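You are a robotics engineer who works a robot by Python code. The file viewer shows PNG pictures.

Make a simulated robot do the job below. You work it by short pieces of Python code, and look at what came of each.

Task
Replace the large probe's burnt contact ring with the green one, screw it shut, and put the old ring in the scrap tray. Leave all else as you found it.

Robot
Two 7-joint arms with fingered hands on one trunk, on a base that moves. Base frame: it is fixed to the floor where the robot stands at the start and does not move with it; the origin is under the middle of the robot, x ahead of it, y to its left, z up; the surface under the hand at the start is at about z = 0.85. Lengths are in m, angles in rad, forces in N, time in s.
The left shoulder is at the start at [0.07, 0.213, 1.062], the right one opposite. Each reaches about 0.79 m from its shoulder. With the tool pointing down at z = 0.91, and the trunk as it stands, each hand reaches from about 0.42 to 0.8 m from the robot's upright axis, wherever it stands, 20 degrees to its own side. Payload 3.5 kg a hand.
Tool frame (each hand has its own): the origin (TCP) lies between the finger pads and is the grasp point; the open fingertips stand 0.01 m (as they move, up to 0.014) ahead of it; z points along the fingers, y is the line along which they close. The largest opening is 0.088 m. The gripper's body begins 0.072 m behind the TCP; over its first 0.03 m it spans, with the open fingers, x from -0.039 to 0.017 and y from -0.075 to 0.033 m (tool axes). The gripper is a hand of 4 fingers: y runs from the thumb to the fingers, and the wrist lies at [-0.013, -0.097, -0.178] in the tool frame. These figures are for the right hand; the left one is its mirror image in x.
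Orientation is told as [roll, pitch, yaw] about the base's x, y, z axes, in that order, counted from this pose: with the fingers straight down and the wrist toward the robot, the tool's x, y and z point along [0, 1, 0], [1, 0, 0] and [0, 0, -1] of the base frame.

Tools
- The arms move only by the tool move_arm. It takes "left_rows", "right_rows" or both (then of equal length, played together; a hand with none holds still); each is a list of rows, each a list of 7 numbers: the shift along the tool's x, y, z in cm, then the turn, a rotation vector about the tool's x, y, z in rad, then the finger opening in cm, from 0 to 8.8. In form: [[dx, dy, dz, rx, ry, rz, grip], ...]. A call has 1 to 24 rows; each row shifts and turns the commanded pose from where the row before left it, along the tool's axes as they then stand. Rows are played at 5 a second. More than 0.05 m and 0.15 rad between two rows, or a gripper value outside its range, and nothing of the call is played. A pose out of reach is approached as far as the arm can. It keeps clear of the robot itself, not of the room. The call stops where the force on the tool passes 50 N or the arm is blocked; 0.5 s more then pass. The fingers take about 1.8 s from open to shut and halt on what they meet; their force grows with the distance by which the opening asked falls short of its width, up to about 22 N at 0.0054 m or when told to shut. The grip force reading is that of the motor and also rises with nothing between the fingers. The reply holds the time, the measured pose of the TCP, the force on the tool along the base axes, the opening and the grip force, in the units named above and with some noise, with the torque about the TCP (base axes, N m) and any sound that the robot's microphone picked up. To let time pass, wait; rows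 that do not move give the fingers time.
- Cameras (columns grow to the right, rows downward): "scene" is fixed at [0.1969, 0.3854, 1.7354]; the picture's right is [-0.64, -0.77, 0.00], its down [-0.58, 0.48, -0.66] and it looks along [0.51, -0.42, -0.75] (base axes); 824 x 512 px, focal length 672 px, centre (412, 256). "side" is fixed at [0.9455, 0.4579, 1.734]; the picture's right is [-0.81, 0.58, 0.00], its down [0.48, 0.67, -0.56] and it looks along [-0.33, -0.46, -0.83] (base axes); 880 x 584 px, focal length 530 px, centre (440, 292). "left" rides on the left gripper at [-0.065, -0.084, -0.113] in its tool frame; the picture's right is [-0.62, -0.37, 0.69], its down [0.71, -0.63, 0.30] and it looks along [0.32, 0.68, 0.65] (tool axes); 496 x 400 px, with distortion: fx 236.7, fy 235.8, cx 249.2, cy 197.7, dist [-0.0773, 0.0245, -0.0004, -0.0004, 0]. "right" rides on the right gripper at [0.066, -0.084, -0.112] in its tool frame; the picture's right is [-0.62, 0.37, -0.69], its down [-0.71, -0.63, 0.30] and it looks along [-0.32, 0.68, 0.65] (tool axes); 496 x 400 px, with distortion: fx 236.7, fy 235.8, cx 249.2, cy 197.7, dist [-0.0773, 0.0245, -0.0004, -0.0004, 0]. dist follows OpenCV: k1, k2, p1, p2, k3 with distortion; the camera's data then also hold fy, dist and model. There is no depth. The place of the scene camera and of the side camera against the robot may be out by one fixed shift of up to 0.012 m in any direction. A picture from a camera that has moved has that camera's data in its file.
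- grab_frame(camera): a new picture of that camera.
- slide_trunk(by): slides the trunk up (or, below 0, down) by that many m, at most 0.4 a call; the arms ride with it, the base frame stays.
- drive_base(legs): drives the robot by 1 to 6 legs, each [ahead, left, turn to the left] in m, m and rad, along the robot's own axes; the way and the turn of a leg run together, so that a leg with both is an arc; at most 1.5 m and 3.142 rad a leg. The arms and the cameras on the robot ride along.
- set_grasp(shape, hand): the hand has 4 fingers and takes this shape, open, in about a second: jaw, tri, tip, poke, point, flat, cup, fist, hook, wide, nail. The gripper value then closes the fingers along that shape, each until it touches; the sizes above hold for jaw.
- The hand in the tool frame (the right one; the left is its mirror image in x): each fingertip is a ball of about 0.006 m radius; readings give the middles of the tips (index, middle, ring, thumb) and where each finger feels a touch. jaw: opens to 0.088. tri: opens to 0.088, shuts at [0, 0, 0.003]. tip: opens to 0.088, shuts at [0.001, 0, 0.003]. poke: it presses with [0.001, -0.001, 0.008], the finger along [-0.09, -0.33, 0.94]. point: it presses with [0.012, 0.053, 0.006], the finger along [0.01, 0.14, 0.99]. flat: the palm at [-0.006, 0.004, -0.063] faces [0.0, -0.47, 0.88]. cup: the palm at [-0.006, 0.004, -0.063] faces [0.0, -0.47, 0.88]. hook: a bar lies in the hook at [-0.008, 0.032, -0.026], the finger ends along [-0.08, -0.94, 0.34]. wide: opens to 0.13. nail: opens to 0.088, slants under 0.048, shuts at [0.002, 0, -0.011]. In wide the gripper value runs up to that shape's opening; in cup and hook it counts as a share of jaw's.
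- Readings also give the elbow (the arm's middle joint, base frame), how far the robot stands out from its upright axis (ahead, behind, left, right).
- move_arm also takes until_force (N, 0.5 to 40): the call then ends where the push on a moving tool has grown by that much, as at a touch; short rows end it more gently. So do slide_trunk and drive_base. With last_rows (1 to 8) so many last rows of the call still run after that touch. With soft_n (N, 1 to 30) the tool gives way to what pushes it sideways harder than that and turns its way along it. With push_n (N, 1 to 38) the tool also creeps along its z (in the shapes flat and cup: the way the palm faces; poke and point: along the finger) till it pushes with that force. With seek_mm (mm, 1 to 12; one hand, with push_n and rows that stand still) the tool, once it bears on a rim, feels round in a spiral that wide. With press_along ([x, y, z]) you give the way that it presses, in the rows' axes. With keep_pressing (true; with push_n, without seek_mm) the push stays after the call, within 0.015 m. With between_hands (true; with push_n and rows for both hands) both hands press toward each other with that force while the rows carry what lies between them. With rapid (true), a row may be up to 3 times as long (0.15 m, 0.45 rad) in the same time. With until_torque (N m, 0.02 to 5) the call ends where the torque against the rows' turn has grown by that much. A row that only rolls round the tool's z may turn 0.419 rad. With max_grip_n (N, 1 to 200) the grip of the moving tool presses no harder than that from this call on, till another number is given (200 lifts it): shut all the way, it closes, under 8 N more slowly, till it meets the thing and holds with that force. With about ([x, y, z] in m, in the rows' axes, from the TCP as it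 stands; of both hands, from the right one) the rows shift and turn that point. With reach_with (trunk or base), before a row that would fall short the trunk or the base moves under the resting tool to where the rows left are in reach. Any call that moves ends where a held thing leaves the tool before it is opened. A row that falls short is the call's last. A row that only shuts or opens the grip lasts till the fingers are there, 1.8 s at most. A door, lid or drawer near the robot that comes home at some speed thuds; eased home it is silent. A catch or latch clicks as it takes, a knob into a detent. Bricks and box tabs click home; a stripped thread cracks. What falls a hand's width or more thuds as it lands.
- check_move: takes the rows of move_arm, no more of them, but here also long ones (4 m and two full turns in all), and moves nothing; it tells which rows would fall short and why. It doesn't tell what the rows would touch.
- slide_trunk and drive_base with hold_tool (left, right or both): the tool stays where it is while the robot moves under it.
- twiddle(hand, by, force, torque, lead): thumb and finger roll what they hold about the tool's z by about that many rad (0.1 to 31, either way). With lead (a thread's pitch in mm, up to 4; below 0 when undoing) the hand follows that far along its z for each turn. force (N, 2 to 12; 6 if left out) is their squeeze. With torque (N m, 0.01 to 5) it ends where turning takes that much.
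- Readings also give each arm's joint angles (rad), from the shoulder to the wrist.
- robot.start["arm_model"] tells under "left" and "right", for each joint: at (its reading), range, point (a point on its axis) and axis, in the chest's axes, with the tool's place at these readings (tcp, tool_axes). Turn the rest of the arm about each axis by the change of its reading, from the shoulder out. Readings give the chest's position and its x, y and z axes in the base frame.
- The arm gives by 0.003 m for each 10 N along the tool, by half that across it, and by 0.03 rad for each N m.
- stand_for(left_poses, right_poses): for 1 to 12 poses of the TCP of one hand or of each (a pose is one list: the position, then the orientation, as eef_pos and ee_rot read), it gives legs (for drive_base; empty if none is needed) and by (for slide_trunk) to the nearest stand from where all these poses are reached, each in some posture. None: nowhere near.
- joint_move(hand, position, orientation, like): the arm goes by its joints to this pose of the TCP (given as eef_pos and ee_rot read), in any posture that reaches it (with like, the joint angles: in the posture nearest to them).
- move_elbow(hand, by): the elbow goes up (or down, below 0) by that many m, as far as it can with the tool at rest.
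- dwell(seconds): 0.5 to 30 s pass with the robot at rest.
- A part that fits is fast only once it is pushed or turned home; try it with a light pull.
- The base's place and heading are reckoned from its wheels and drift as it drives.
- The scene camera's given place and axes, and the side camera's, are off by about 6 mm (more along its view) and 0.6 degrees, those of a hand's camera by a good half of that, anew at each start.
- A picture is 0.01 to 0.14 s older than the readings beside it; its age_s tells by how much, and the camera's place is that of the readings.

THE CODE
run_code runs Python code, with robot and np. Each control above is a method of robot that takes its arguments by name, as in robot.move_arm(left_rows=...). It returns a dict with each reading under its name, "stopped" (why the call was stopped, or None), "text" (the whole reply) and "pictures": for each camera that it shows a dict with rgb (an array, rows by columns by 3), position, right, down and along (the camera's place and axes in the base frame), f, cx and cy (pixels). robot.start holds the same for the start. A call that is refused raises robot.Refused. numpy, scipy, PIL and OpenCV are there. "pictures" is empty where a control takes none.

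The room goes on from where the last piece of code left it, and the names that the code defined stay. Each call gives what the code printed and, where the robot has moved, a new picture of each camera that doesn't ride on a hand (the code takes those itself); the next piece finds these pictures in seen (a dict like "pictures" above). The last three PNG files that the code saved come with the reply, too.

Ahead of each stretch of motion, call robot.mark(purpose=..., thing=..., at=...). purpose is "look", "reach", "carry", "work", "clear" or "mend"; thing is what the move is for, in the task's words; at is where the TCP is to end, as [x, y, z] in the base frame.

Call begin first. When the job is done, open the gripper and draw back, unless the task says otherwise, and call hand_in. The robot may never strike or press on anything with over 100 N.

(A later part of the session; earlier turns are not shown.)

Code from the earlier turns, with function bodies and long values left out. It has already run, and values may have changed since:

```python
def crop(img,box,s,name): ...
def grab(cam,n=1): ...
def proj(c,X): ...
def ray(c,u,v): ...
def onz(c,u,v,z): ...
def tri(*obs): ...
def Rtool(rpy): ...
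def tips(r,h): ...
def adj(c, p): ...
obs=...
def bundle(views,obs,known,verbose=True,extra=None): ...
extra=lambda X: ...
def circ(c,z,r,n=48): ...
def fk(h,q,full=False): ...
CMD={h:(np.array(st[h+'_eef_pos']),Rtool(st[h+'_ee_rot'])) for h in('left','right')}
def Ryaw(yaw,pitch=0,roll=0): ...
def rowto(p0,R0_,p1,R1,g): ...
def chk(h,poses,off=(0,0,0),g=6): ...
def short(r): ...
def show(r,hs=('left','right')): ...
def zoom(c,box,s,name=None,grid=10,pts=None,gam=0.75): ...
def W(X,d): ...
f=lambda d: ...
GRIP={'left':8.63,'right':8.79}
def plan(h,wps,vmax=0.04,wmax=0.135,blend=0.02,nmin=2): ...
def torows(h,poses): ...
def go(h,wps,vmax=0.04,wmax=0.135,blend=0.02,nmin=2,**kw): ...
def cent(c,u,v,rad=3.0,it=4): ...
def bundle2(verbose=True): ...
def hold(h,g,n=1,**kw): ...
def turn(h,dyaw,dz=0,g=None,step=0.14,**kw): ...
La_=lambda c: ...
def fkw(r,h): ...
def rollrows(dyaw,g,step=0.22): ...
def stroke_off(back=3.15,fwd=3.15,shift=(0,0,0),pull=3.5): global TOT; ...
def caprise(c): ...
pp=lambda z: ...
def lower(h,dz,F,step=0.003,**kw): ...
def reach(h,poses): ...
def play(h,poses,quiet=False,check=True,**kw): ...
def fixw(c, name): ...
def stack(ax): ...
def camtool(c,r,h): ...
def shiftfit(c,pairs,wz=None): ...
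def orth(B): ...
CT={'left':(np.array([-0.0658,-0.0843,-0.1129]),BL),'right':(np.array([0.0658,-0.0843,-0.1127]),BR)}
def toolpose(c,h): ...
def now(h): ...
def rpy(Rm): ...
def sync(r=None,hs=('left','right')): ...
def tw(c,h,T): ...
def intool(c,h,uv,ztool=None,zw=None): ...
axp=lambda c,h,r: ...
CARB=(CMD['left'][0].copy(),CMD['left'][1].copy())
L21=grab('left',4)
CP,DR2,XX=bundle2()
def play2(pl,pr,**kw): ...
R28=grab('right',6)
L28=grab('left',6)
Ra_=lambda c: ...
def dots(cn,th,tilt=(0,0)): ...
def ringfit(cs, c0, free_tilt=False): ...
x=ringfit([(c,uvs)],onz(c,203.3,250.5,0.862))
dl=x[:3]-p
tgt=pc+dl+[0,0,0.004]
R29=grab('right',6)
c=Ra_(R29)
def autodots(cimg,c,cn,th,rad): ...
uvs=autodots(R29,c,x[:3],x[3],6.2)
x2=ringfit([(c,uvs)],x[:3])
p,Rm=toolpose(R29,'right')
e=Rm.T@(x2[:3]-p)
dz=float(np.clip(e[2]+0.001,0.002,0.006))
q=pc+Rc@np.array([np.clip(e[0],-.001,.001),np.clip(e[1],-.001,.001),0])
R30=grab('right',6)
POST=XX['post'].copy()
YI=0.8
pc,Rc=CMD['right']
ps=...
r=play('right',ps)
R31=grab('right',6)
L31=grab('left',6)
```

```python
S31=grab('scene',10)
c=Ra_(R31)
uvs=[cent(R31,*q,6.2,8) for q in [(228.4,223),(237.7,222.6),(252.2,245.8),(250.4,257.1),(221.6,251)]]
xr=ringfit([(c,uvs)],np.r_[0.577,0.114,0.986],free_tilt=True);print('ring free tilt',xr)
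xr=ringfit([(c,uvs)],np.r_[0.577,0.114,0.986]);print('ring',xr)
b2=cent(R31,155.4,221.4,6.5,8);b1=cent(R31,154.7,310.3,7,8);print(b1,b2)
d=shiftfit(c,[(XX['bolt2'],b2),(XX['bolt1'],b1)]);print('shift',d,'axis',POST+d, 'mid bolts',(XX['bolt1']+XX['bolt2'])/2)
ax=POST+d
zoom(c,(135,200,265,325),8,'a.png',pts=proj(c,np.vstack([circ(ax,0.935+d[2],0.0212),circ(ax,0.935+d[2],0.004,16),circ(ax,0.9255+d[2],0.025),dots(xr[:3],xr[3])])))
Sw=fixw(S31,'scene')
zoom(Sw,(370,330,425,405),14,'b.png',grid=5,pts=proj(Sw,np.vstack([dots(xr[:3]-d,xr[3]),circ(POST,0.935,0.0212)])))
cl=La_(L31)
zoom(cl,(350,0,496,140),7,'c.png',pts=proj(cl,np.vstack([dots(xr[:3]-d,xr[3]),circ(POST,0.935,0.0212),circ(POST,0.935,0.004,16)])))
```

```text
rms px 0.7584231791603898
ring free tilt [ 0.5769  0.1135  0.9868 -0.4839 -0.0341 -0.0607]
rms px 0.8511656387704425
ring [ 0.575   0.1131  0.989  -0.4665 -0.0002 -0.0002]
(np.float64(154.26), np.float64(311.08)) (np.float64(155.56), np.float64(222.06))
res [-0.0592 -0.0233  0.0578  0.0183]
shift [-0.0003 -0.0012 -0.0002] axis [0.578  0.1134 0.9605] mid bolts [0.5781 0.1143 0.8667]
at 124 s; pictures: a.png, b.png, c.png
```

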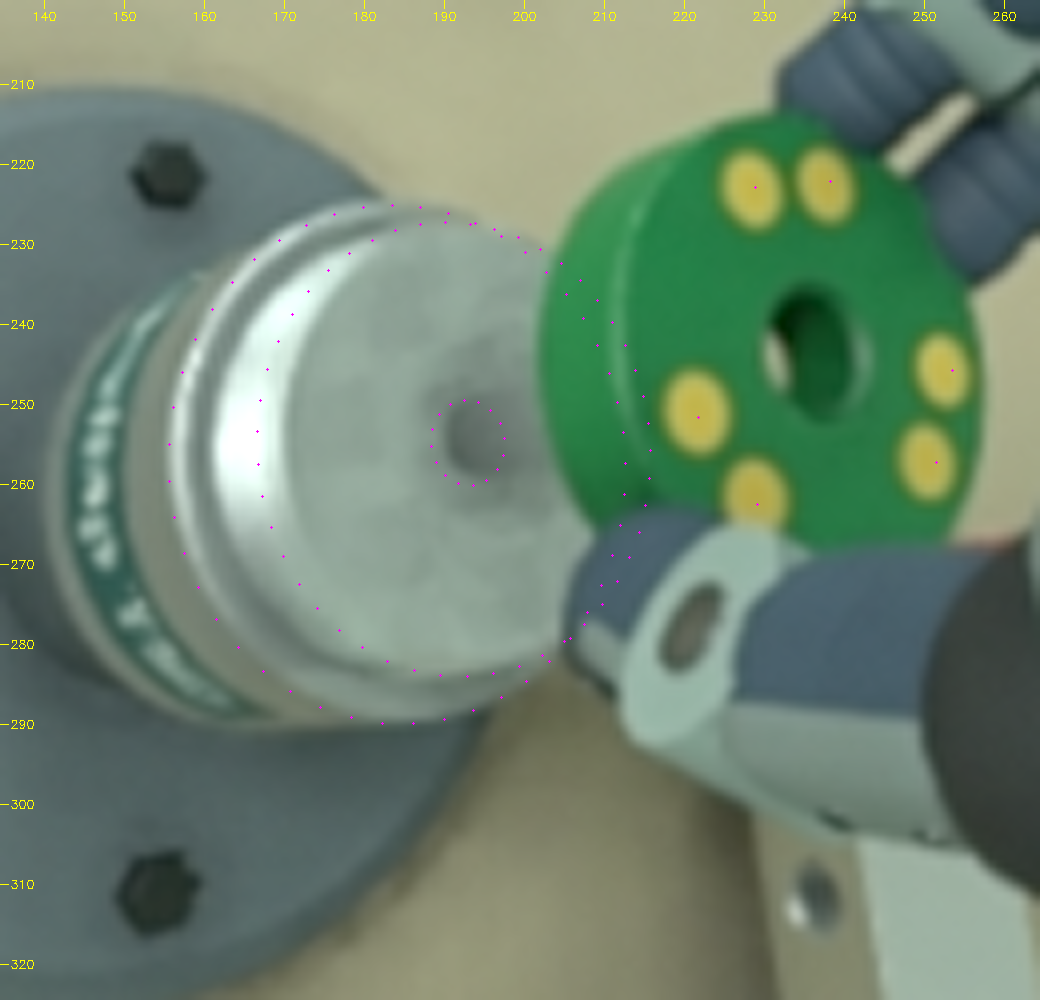

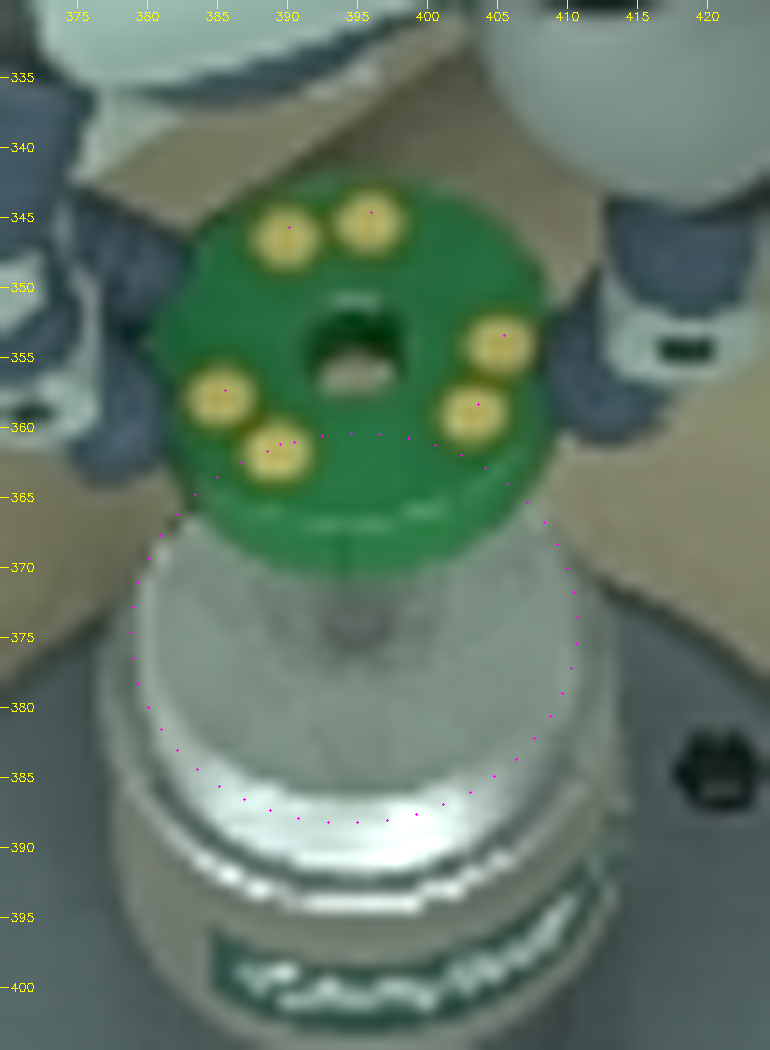

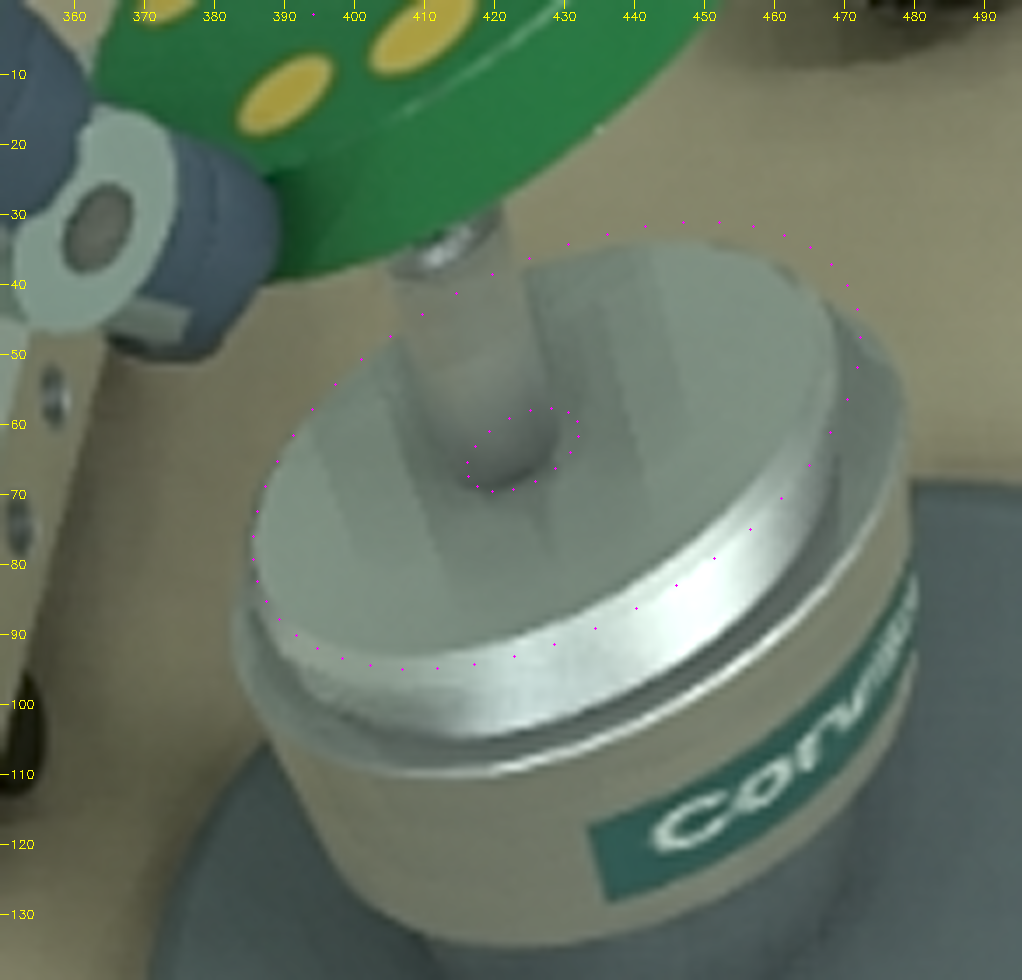

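```python
from scipy import ndimage as ndi
def yellow(cimg,box,amin=4):
    x0,y0,x1,y1=box;a=cimg['rgb'][y0:y1,x0:x1]
    s=(a[...,0]-a[...,2])/(a[...,1]+10);m=(s>0.3)&(a[...,0]>0.6*a[...,1])
    lab,n=ndi.label(m);out=[]
    for i in range(1,n+1):
        mm=lab==i
        if mm.sum()<amin: continue
        yy,xx=np.nonzero(mm);out.append((xx.mean()+x0,yy.mean()+y0,mm.sum()))
    return np.array(out)
yr=yellow(R31,(210,212,262,270));print(yr)
uvr=[(228.4,223.1),(237.7,222.6),(252.2,245.8),(250.4,257.1),(221.6,251)]
uvS=[(389.9,346.4),(395.8,345.4),(405.2,354.1),(403.2,358.9),(389.2,361.8),(385.3,357.8)]
cs=dict(c);cs['position']=c['position']-d
dS=shiftfit(Sw,[(XX[q],obs[q]['S']) for q in ['ball','post','dA','dB','dC','dD','dE','dF','bolt1','bolt2']],wz=0.0001);print(dS)
Ss=dict(Sw);Ss['position']=Sw['position']-dS
for ft in(False,True):
    print(ringfit([(cs,uvr)],np.r_[0.577,0.114,0.986],ft))
    xr=ringfit([(cs,uvr),(Ss,uvS)],np.r_[0.577,0.114,0.986],ft);print(xr,'offset to post',POST[:2]-xr[:2])
    print(proj(cl,dots(xr[:3],xr[3],xr[4:6])))
print(yellow(L31,(360,0,440,25)),proj(cl,POST),proj(cl,XX['bolt2']),cent(L31,422.7,173.7,8,8))
```

```text
[[228.5357 223.2321  56.    ]
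 [237.6275 222.6863  51.    ]
 [252.5417 245.9167  48.    ]
 [221.5758 251.2727  66.    ]
 [250.375  257.2292  48.    ]
 [228.9434 261.0755  53.    ]]
res [ 0.065   0.0379 -0.2711 -0.1491 -0.057   0.1332  0.0604  0.0466  0.0408
  0.0002  0.0072  0.0564 -0.0116  0.1157 -0.1132  0.1001  0.1114 -0.1226
  0.1845 -0.2249]
[-0.     -0.0001  0.    ]
rms px 0.13025332409681098
[ 0.5776  0.1148  0.986   1.6171 -0.      0.0001]
rms px 0.22949913131575894
[0.576  0.1146 0.9877 1.6179 0.     0.0002] offset to post [ 0.0023 -0.    ]
[[392.9898   5.7727]
 [413.5227  -3.8222]
 [448.8718 -50.3039]
 [438.7607 -55.6403]
 [388.3491 -25.4248]
 [377.2237  -9.9809]]
rms px 0.06859047608481836
[ 0.5769  0.1147  0.9868 -0.4765 -0.006   0.021 ]
rms px 0.17784759825039143
[ 0.5758  0.1146  0.9878  1.6179 -0.0041  0.0281] offset to post [ 0.0024 -0.    ]
[[393.243    5.6168]
 [413.6951  -4.461 ]
 [449.1502 -52.0039]
 [438.9972 -57.0515]
 [388.6397 -25.4311]
 [377.5938  -9.746 ]]
[[372.7368   0.8947  19.    ]
 [409.5676   4.4414 111.    ]
 [390.2449  12.9694  98.    ]] [414.5881  29.4843] [424.84   171.8242] (np.float64(423.17), np.float64(172.13))
at 124 s; pictures: none, as the robot has not moved
```

```python
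zoom(L28,(385,15,445,85),13,'a.png',grid=5,pts=proj(La_(L28),np.vstack([circ(POST,POST[2],0.003,16),circ(POST,0.936,0.004,16)])))
dl_=shiftfit(cl,[(POST,(413.3,31.3)),(XX['bolt2'],(423.17,172.13))],wz=0.001);print(dl_)
cls=dict(cl);cls['position']=cl['position']-dl_
uvl=[(390.24,12.97),(409.57,4.3)]
for ft in(False,True):
    xr=ringfit([(cs,uvr),(cls,uvl)],np.r_[0.577,0.1148,0.986],ft);print(xr,'offset',POST[:2]-xr[:2])
    xr=ringfit([(cs,uvr),(cls,uvl),(Ss,uvS)],np.r_[0.577,0.1148,0.986],ft);print(xr,'offset',POST[:2]-xr[:2])
```

```text
res [-0.3724 -0.0677  0.5135  0.0837]
[ 0.0009  0.0001 -0.0006]
rms px 0.41097959579025845
[ 0.5772  0.1148  0.9861  1.6302 -0.0002  0.    ] offset [ 0.001  -0.0002]
rms px 0.4688371840821359
[ 0.5771  0.1147  0.9861  1.6211 -0.0003  0.    ] offset [ 0.0012 -0.0001]
rms px 0.34061355895344575
[ 0.577   0.1148  0.9865  1.6157 -0.0411  0.017 ] offset [ 0.0013 -0.0002]
rms px 0.4065887730673166
[ 0.5768  0.1147  0.9866  1.6049 -0.0494  0.0176] offset [ 0.0015 -0.0001]
at 124 s; pictures: a.png
```

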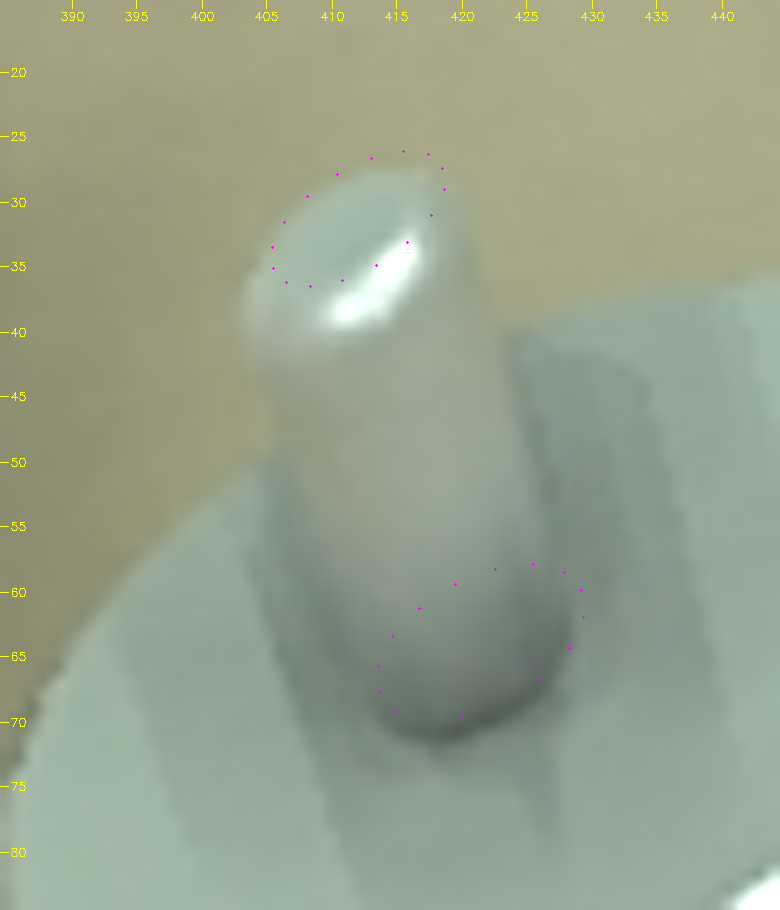

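```python
pc,Rc=CMD['right'];q=pc+[0.0011,-0.0001,0]
ps=[(q+[0,0,-z],Rc,2.6) for z in np.r_[0.004,0.008,np.arange(0.011,0.0451,0.003)]]
r=play('right',ps,until_force=3.0);r32=r
R32=grab('right',4);L32=grab('left',4)
zoom(R32,(140,190,290,310),7,'a.png',grid=10)
zoom(L32,(350,0,496,140),7,'b.png',grid=10)
```

```text
t 127.8 stopped: stopped in row 14 (right hand): the force on the tool changed by as much as was asked; the commanded pose now lies on the row's line, as far along as the tool got
  right {'eef_pos': [0.5794, 0.1148, 0.9452], 'ee_rot': [-0.005, -0.003, 0.801], 'force': [0.3, -0.4, 0.5], 'ft_torque': [-0.03, -0.01, -0.03], 'grip_width': 0.0307, 'finger_force': 9.4, 'shape': 'tri', 'fingertips': [[0.0075, 0.0209, 0.0031], [-0.0069, 0.0202, 0.0029], [-0.0211, -0.0042, -0.0548], [0.0006, -0.0222, 0.002]], 'touch': [[0.0057, 0.0176, 0.0031], [-0.0053, 0.0178, 0.0024], None, [0.001, -0.0184, 0.0015]], 'joint angles': [2.374, -0.112, 1.222, 1.77, 0.707, -0.082, -0.316]}
   right joints allow a turn about the tool's z of [0.349, -1.92]
   robot x, y, heading [0.171, -0.0485, -0.002]
   chest position [0.178, -0.0494, 1.0569]
   stopped in row 14 (right hand) the force on the tool changed by as much as was asked; the commanded pose now lies on the row's line, as far along as the tool got
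  cmd [0.5797 0.1155 0.9463] err [-0.0003 -0.0007 -0.0011]
at 128 s; pictures: scene, side, a.png, b.png
```

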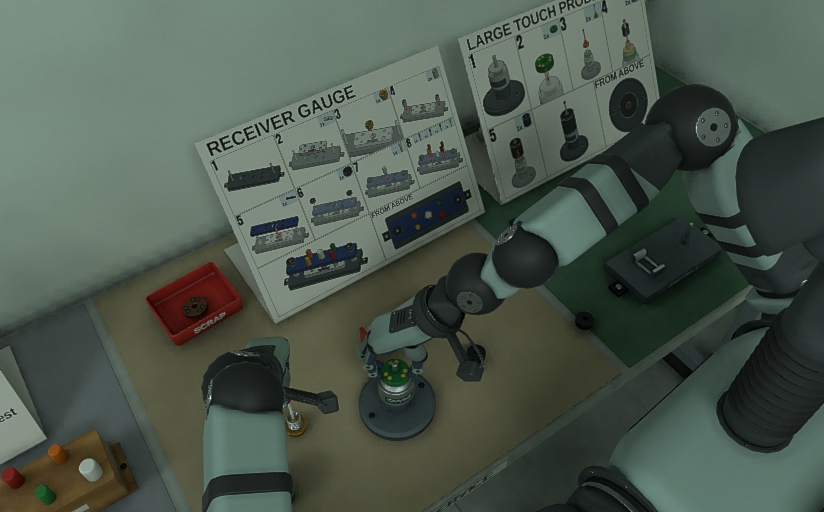

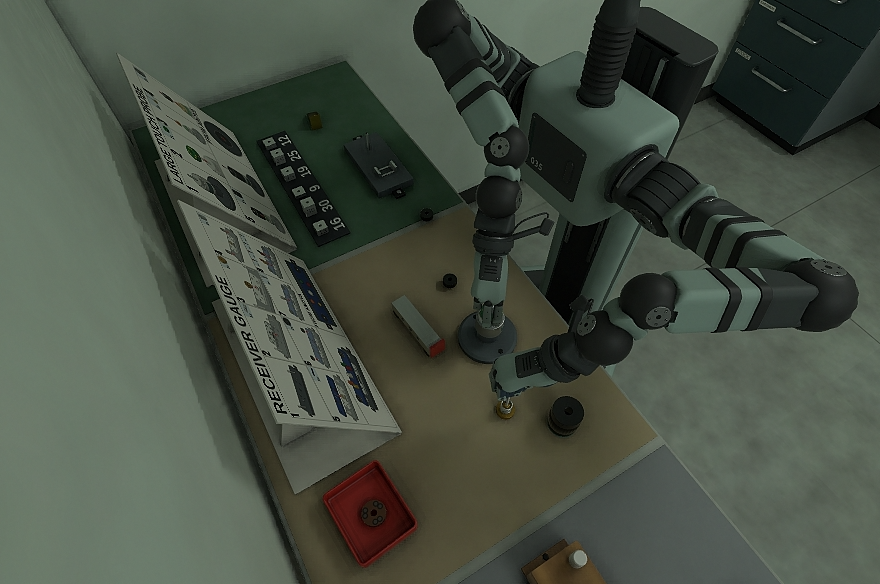

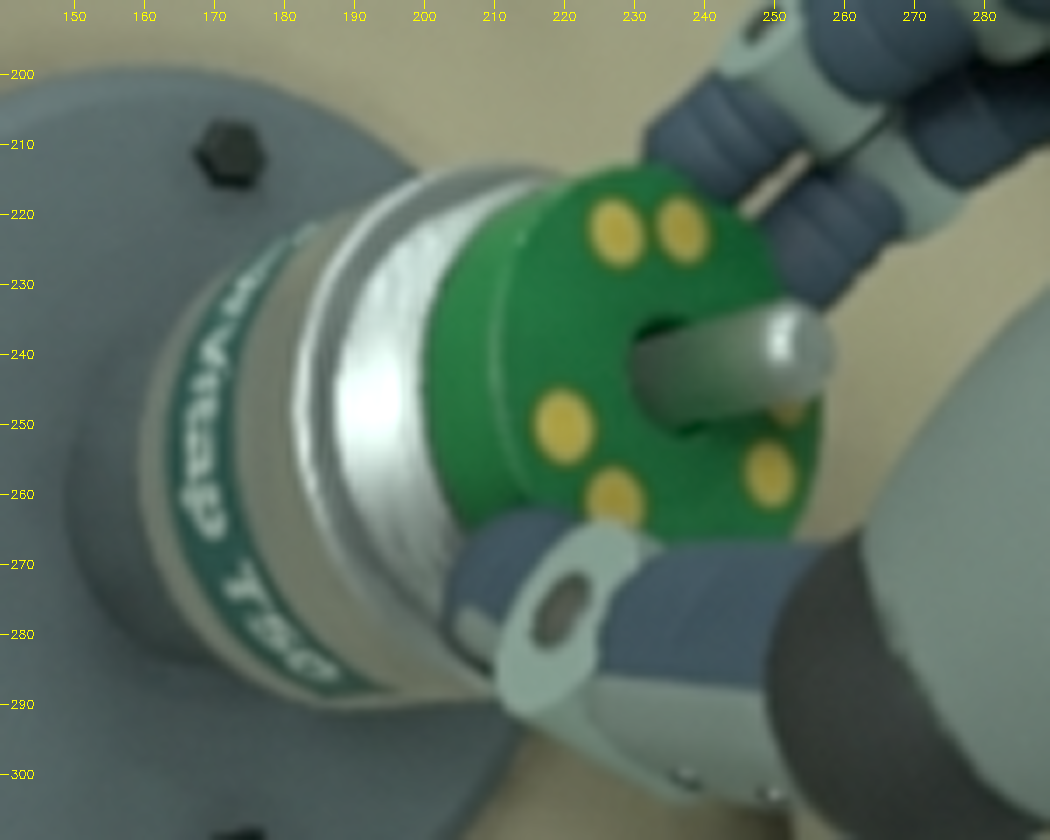

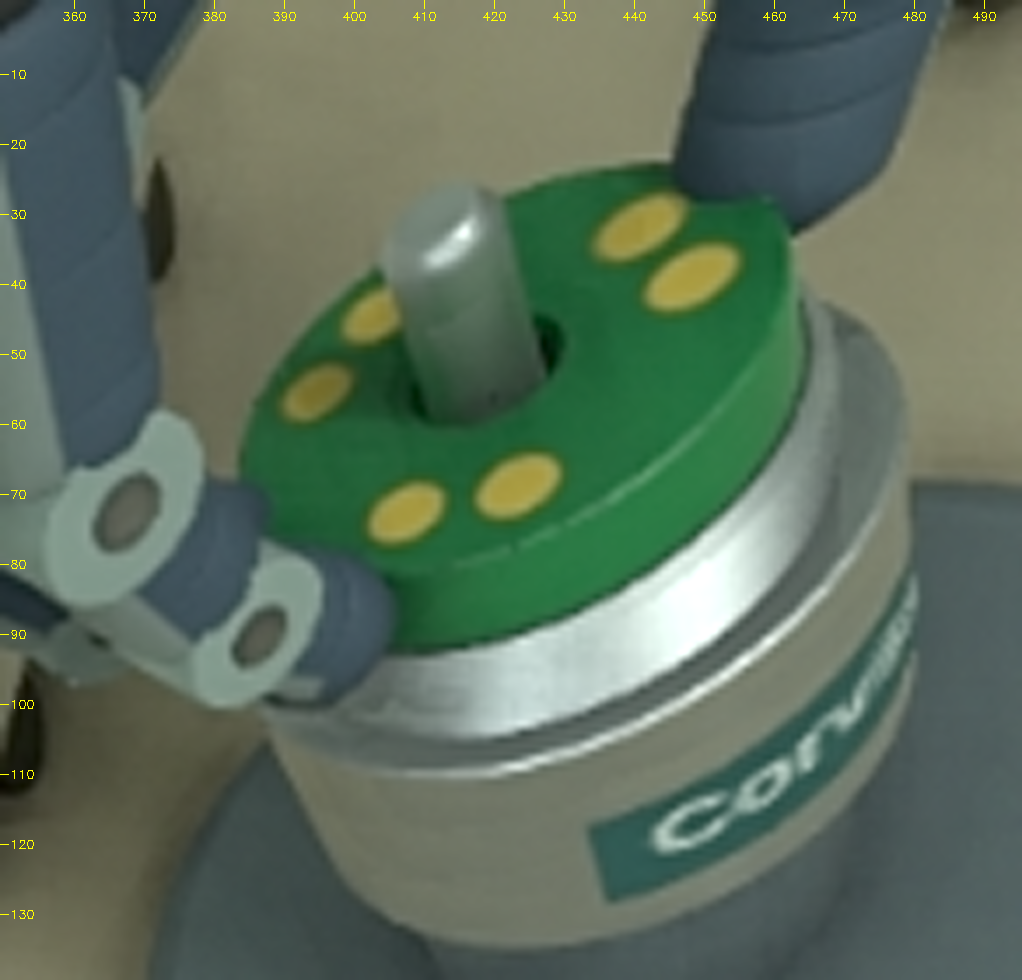

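```python
def camat(h,p,Rm):
    base=R28 if h=='right' else L28
    d=dict(base);d['position']=p+Rm@CT[h][0];B=Rm@CT[h][1];d['right'],d['down'],d['along']=B.T
    return adj(d,CP[h])
for P_,y in [((0.62,-0.16,0.97),1.0),((0.62,-0.16,1.0),0.8),((0.6,-0.15,1.0),0.9),((0.62,-0.2,1.0),0.9),((0.62,-0.13,0.98),0.8)]:
    print(P_,y,proj(camat('right',np.array(P_),Ryaw(y)),[POST,POST+[0,0,0.04]]).ravel())
L33=grab('left',6)
zoom(L33,(240,200,370,300),8,'a.png',pts=axp(L33,'left',r))
def redball(cimg,u,v,w=9):
    x0,y0=int(u)-w,int(v)-w;a=cimg['rgb'][y0:y0+2*w+1,x0:x0+2*w+1]
    m=ndi.binary_fill_holes((a[...,0]>1.35*a[...,1]));lab,n=ndi.label(m);i=np.argmax(np.bincount(lab.ravel())[1:])+1
    yy,xx=np.nonzero(lab==i);return xx.mean()+x0,yy.mean()+y0
b=redball(L33,287,250);print(b,intool(L33,'left',b,zw=0.9243),now('left')[0],CMD['left'][0],CARB[0])
print('at release',intool(L21,'left',redball(L21,238,230),zw=0.9243),toolpose(L21,'left')[0])
S33=grab('scene',6)
zoom(S33,(270,390,320,445),14,'b.png',grid=5)
```

```text
(0.62, -0.16, 0.97) 1.0 [199.8631 -27.2426 224.0306 -67.5872]
(0.62, -0.16, 1.0) 0.8 [132.6842 -39.3997 149.4135 -88.0898]
(0.6, -0.15, 1.0) 0.9 [178.2974  -0.4637 199.0769 -35.4432]
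(0.62, -0.2, 1.0) 0.9 [162.4855 -41.905  180.4779 -82.6961]
(0.62, -0.13, 0.98) 0.8 [141.8623 -39.2621 162.2753 -94.1197]
(np.float64(287.02597402597405), np.float64(248.44155844155844)) [-0.0005 -0.0019  0.0287] [0.6451 0.2438 0.953 ] [0.6438 0.2458 0.955 ] [0.6438 0.2458 0.9038]
at release [-0.0005 -0.0007 -0.0192] [0.6444 0.2449 0.9051]
at 128 s; pictures: a.png, b.png
```

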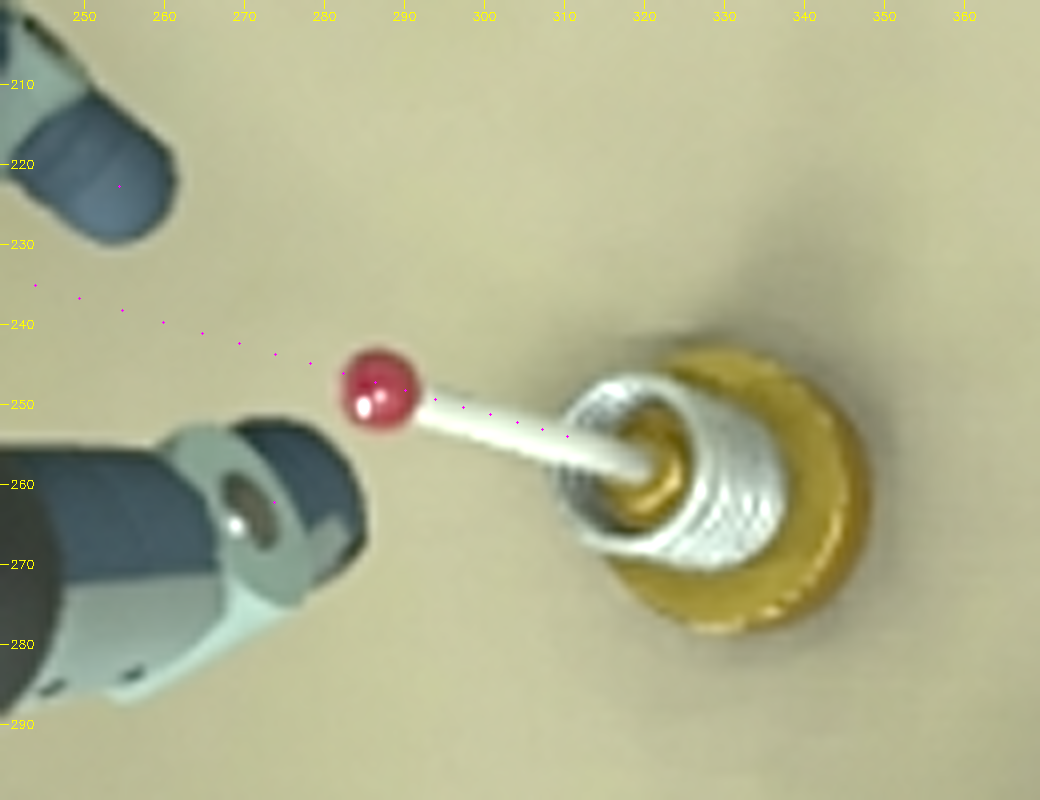

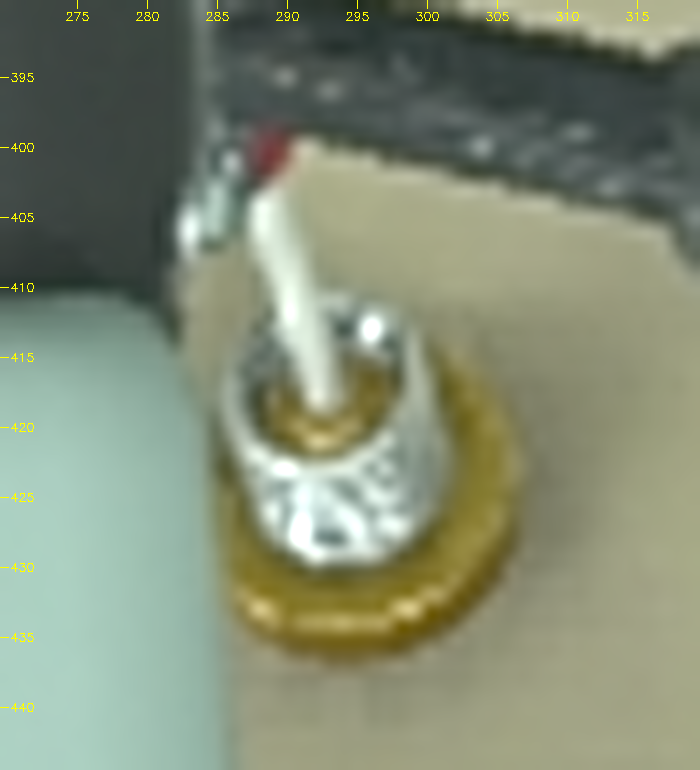

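```python
PARK=np.array([0.60,-0.16,1.05]);YP=0.85
print(proj(camat('right',PARK,Ryaw(YP)),[POST,POST+[0,0,0.04]]).ravel())
robot.mark(purpose='clear',thing='green contact ring',at=list(PARK))
r=hold('right',4.8,1,quiet=True)
pc,Rc=CMD['right']
ps=plan('right',[(pc+[0,0,0.055],Rc,5.0),(PARK,Ryaw(YP),6.0)],vmax=0.04,blend=0.04)
pl,Rl=CMD['left'];e=intool(L33,'left',b,zw=0.9243)
ql=pl+Rl@np.array([e[0]+0.0006,e[1]-0.0006,e[2]+0.0195])
psl=plan('left',[(np.r_[ql[:2],0.94],Rl,2.0),(ql,Rl,1.3)],vmax=0.012,blend=0.01)
print(len(ps),len(psl),ql)
psl=[(pl,Rl,GRIP['left'])]*3+psl
robot.mark(purpose='reach',thing='stylus carrier with its spring',at=[float(v) for v in ql])
r=play2(psl,ps);r34=r
L34=grab('left',6);R34=grab('right',6);S34=grab('scene',6)
zoom(L34,(210,200,350,300),8,'a.png',pts=axp(L34,'left',r))
b=redball(L34,238,231);print(b,intool(L34,'left',b,zw=0.9243),now('left')[0])
zoom(S34,(370,345,420,410),15,'b.png',grid=5)
zoom(R34,(100,0,300,160),5,'c.png')
```

```text
[146.8966  22.5241 162.2259  -6.5355]
10 6 [0.6418 0.2473 0.9068]
t 132.7 stopped: None
  left {'eef_pos': [0.6454, 0.2431, 0.9052], 'ee_rot': [-0.006, -0.002, -0.597], 'force': [1.1, 0.0, -0.2], 'ft_torque': [-0.03, 0.01, -0.05], 'grip_width': 0.0134, 'finger_force': 0.1, 'shape': 'tip', 'fingertips': [[-0.0006, 0.0123, 0.0028], [0.0065, -0.0031, -0.0406], [0.0211, -0.0055, -0.0463], [-0.0009, -0.0123, 0.0027]], 'joint angles': [2.564, 1.23, 0.684, 2.014, 0.852, -0.197, -1.344]}
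  right {'eef_pos': [0.599, -0.1629, 1.0488], 'ee_rot': [0.0, 0.001, 0.847], 'force': [-0.4, 0.5, 0.5], 'ft_torque': [-0.01, -0.01, -0.01], 'grip_width': 0.0596, 'finger_force': 0.0, 'shape': 'tri', 'fingertips': [[0.0085, 0.0359, 0.0029], [-0.0079, 0.036, 0.0029], [-0.0208, -0.0061, -0.0469], [0.0005, -0.036, 0.0034]], 'joint angles': [2.681, 0.775, 1.031, 2.075, 0.803, -0.476, -0.876]}
   left joints allow a turn about the tool's z of [3.142, -4.363]
   right joints allow a turn about the tool's z of [2.269, -3.142]
   robot x, y, heading [0.171, -0.0485, -0.002]
   chest position [0.1794, -0.0499, 1.0556]
(np.float64(238.20408163265307), np.float64(235.78571428571428)) [ 0.001  -0.0008 -0.0193] [0.6429 0.2434 0.905 ]
at 133 s; pictures: scene, side, a.png, b.png, c.png
```

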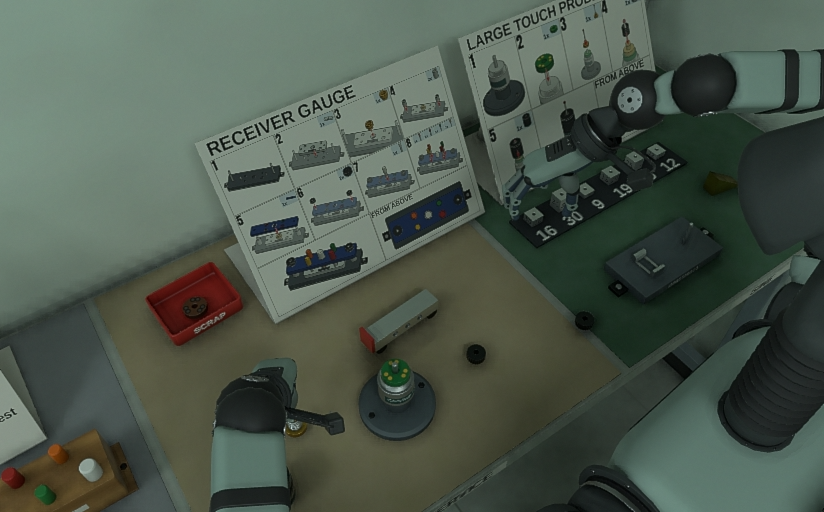

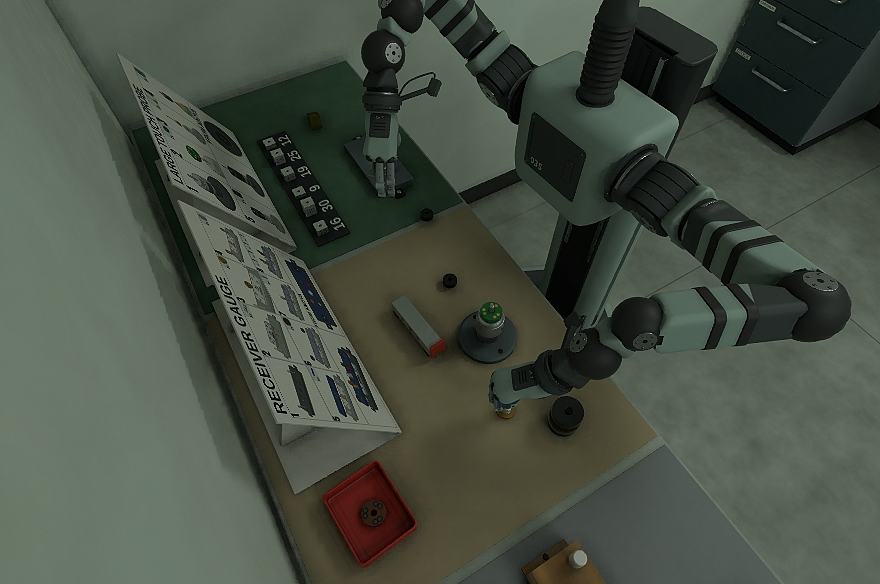

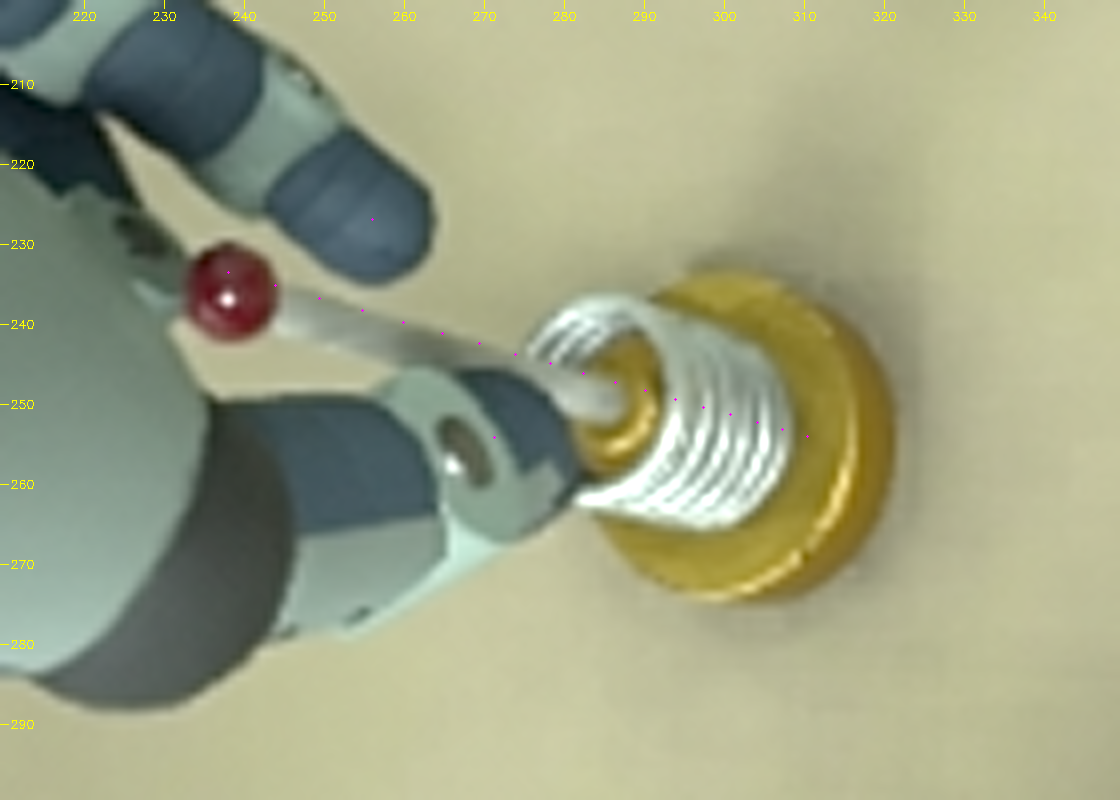

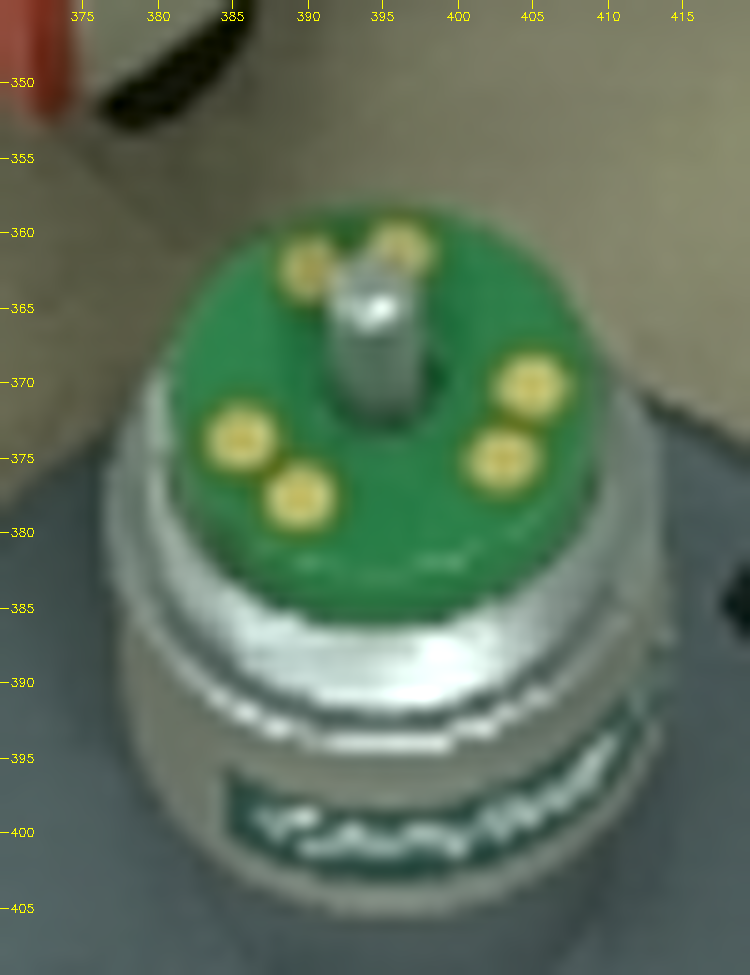

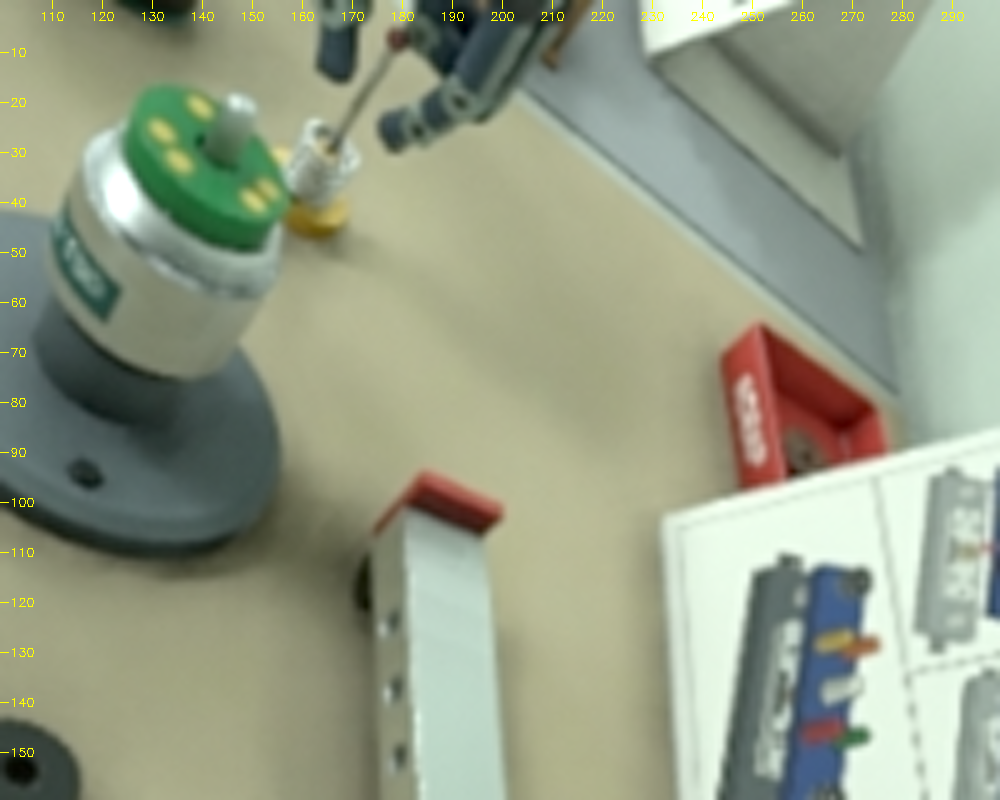

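```python
pl,Rl=CMD['left'];q=pl+Rl@np.array([0.0016,-0.0013,0])
r=play('left',[(q,Rl,1.0),(q,Rl,0.9)],quiet=True)
L35=grab('left',4);b=redball(L35,238,233);e=intool(L35,'left',b,zw=0.9243);print(b,e)
zoom(L35,(210,200,350,300),7,'a.png',pts=axp(L35,'left',r))
if abs(b[1]-231.8)<1.8:
    r=hold('left',0.0,1,max_grip_n=10)
    L36=grab('left',4);print(redball(L36,238,231))
    zoom(L36,(210,200,350,300),7,'b.png',pts=axp(L36,'left',r))
```

```text
(np.float64(238.1919191919192), np.float64(232.21212121212122)) [ 0.0006  0.0021 -0.0183]
t 134.3 stopped: None
  left {'eef_pos': [0.6438, 0.2452, 0.9056], 'ee_rot': [-0.006, -0.002, -0.597], 'force': [0.1, -0.1, 0.0], 'mean force': [-0.48, 0.21, 0.17], 'ft_torque': [0.02, -0.02, 0.0], 'grip_width': 0.0068, 'finger_force': 0.0, 'shape': 'tip', 'fingertips': [[-0.0021, 0.0017, 0.0009], [0.0062, -0.0024, -0.0489], [0.0207, -0.0056, -0.054], [-0.0002, -0.0033, -0.0005]], 'joint angles': [2.571, 1.236, 0.682, 2.011, 0.859, -0.201, -1.351]}
   left joints allow a turn about the tool's z of [3.142, -4.538]
   robot x, y, heading [0.171, -0.0485, -0.002]
   chest position [0.1794, -0.0499, 1.0556]
  cmd [0.6416 0.2493 0.9068] err [ 0.0022 -0.0041 -0.0012]
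(np.float64(233.11111111111111), np.float64(236.69444444444446))
at 134 s; pictures: scene, side, a.png, b.png
```

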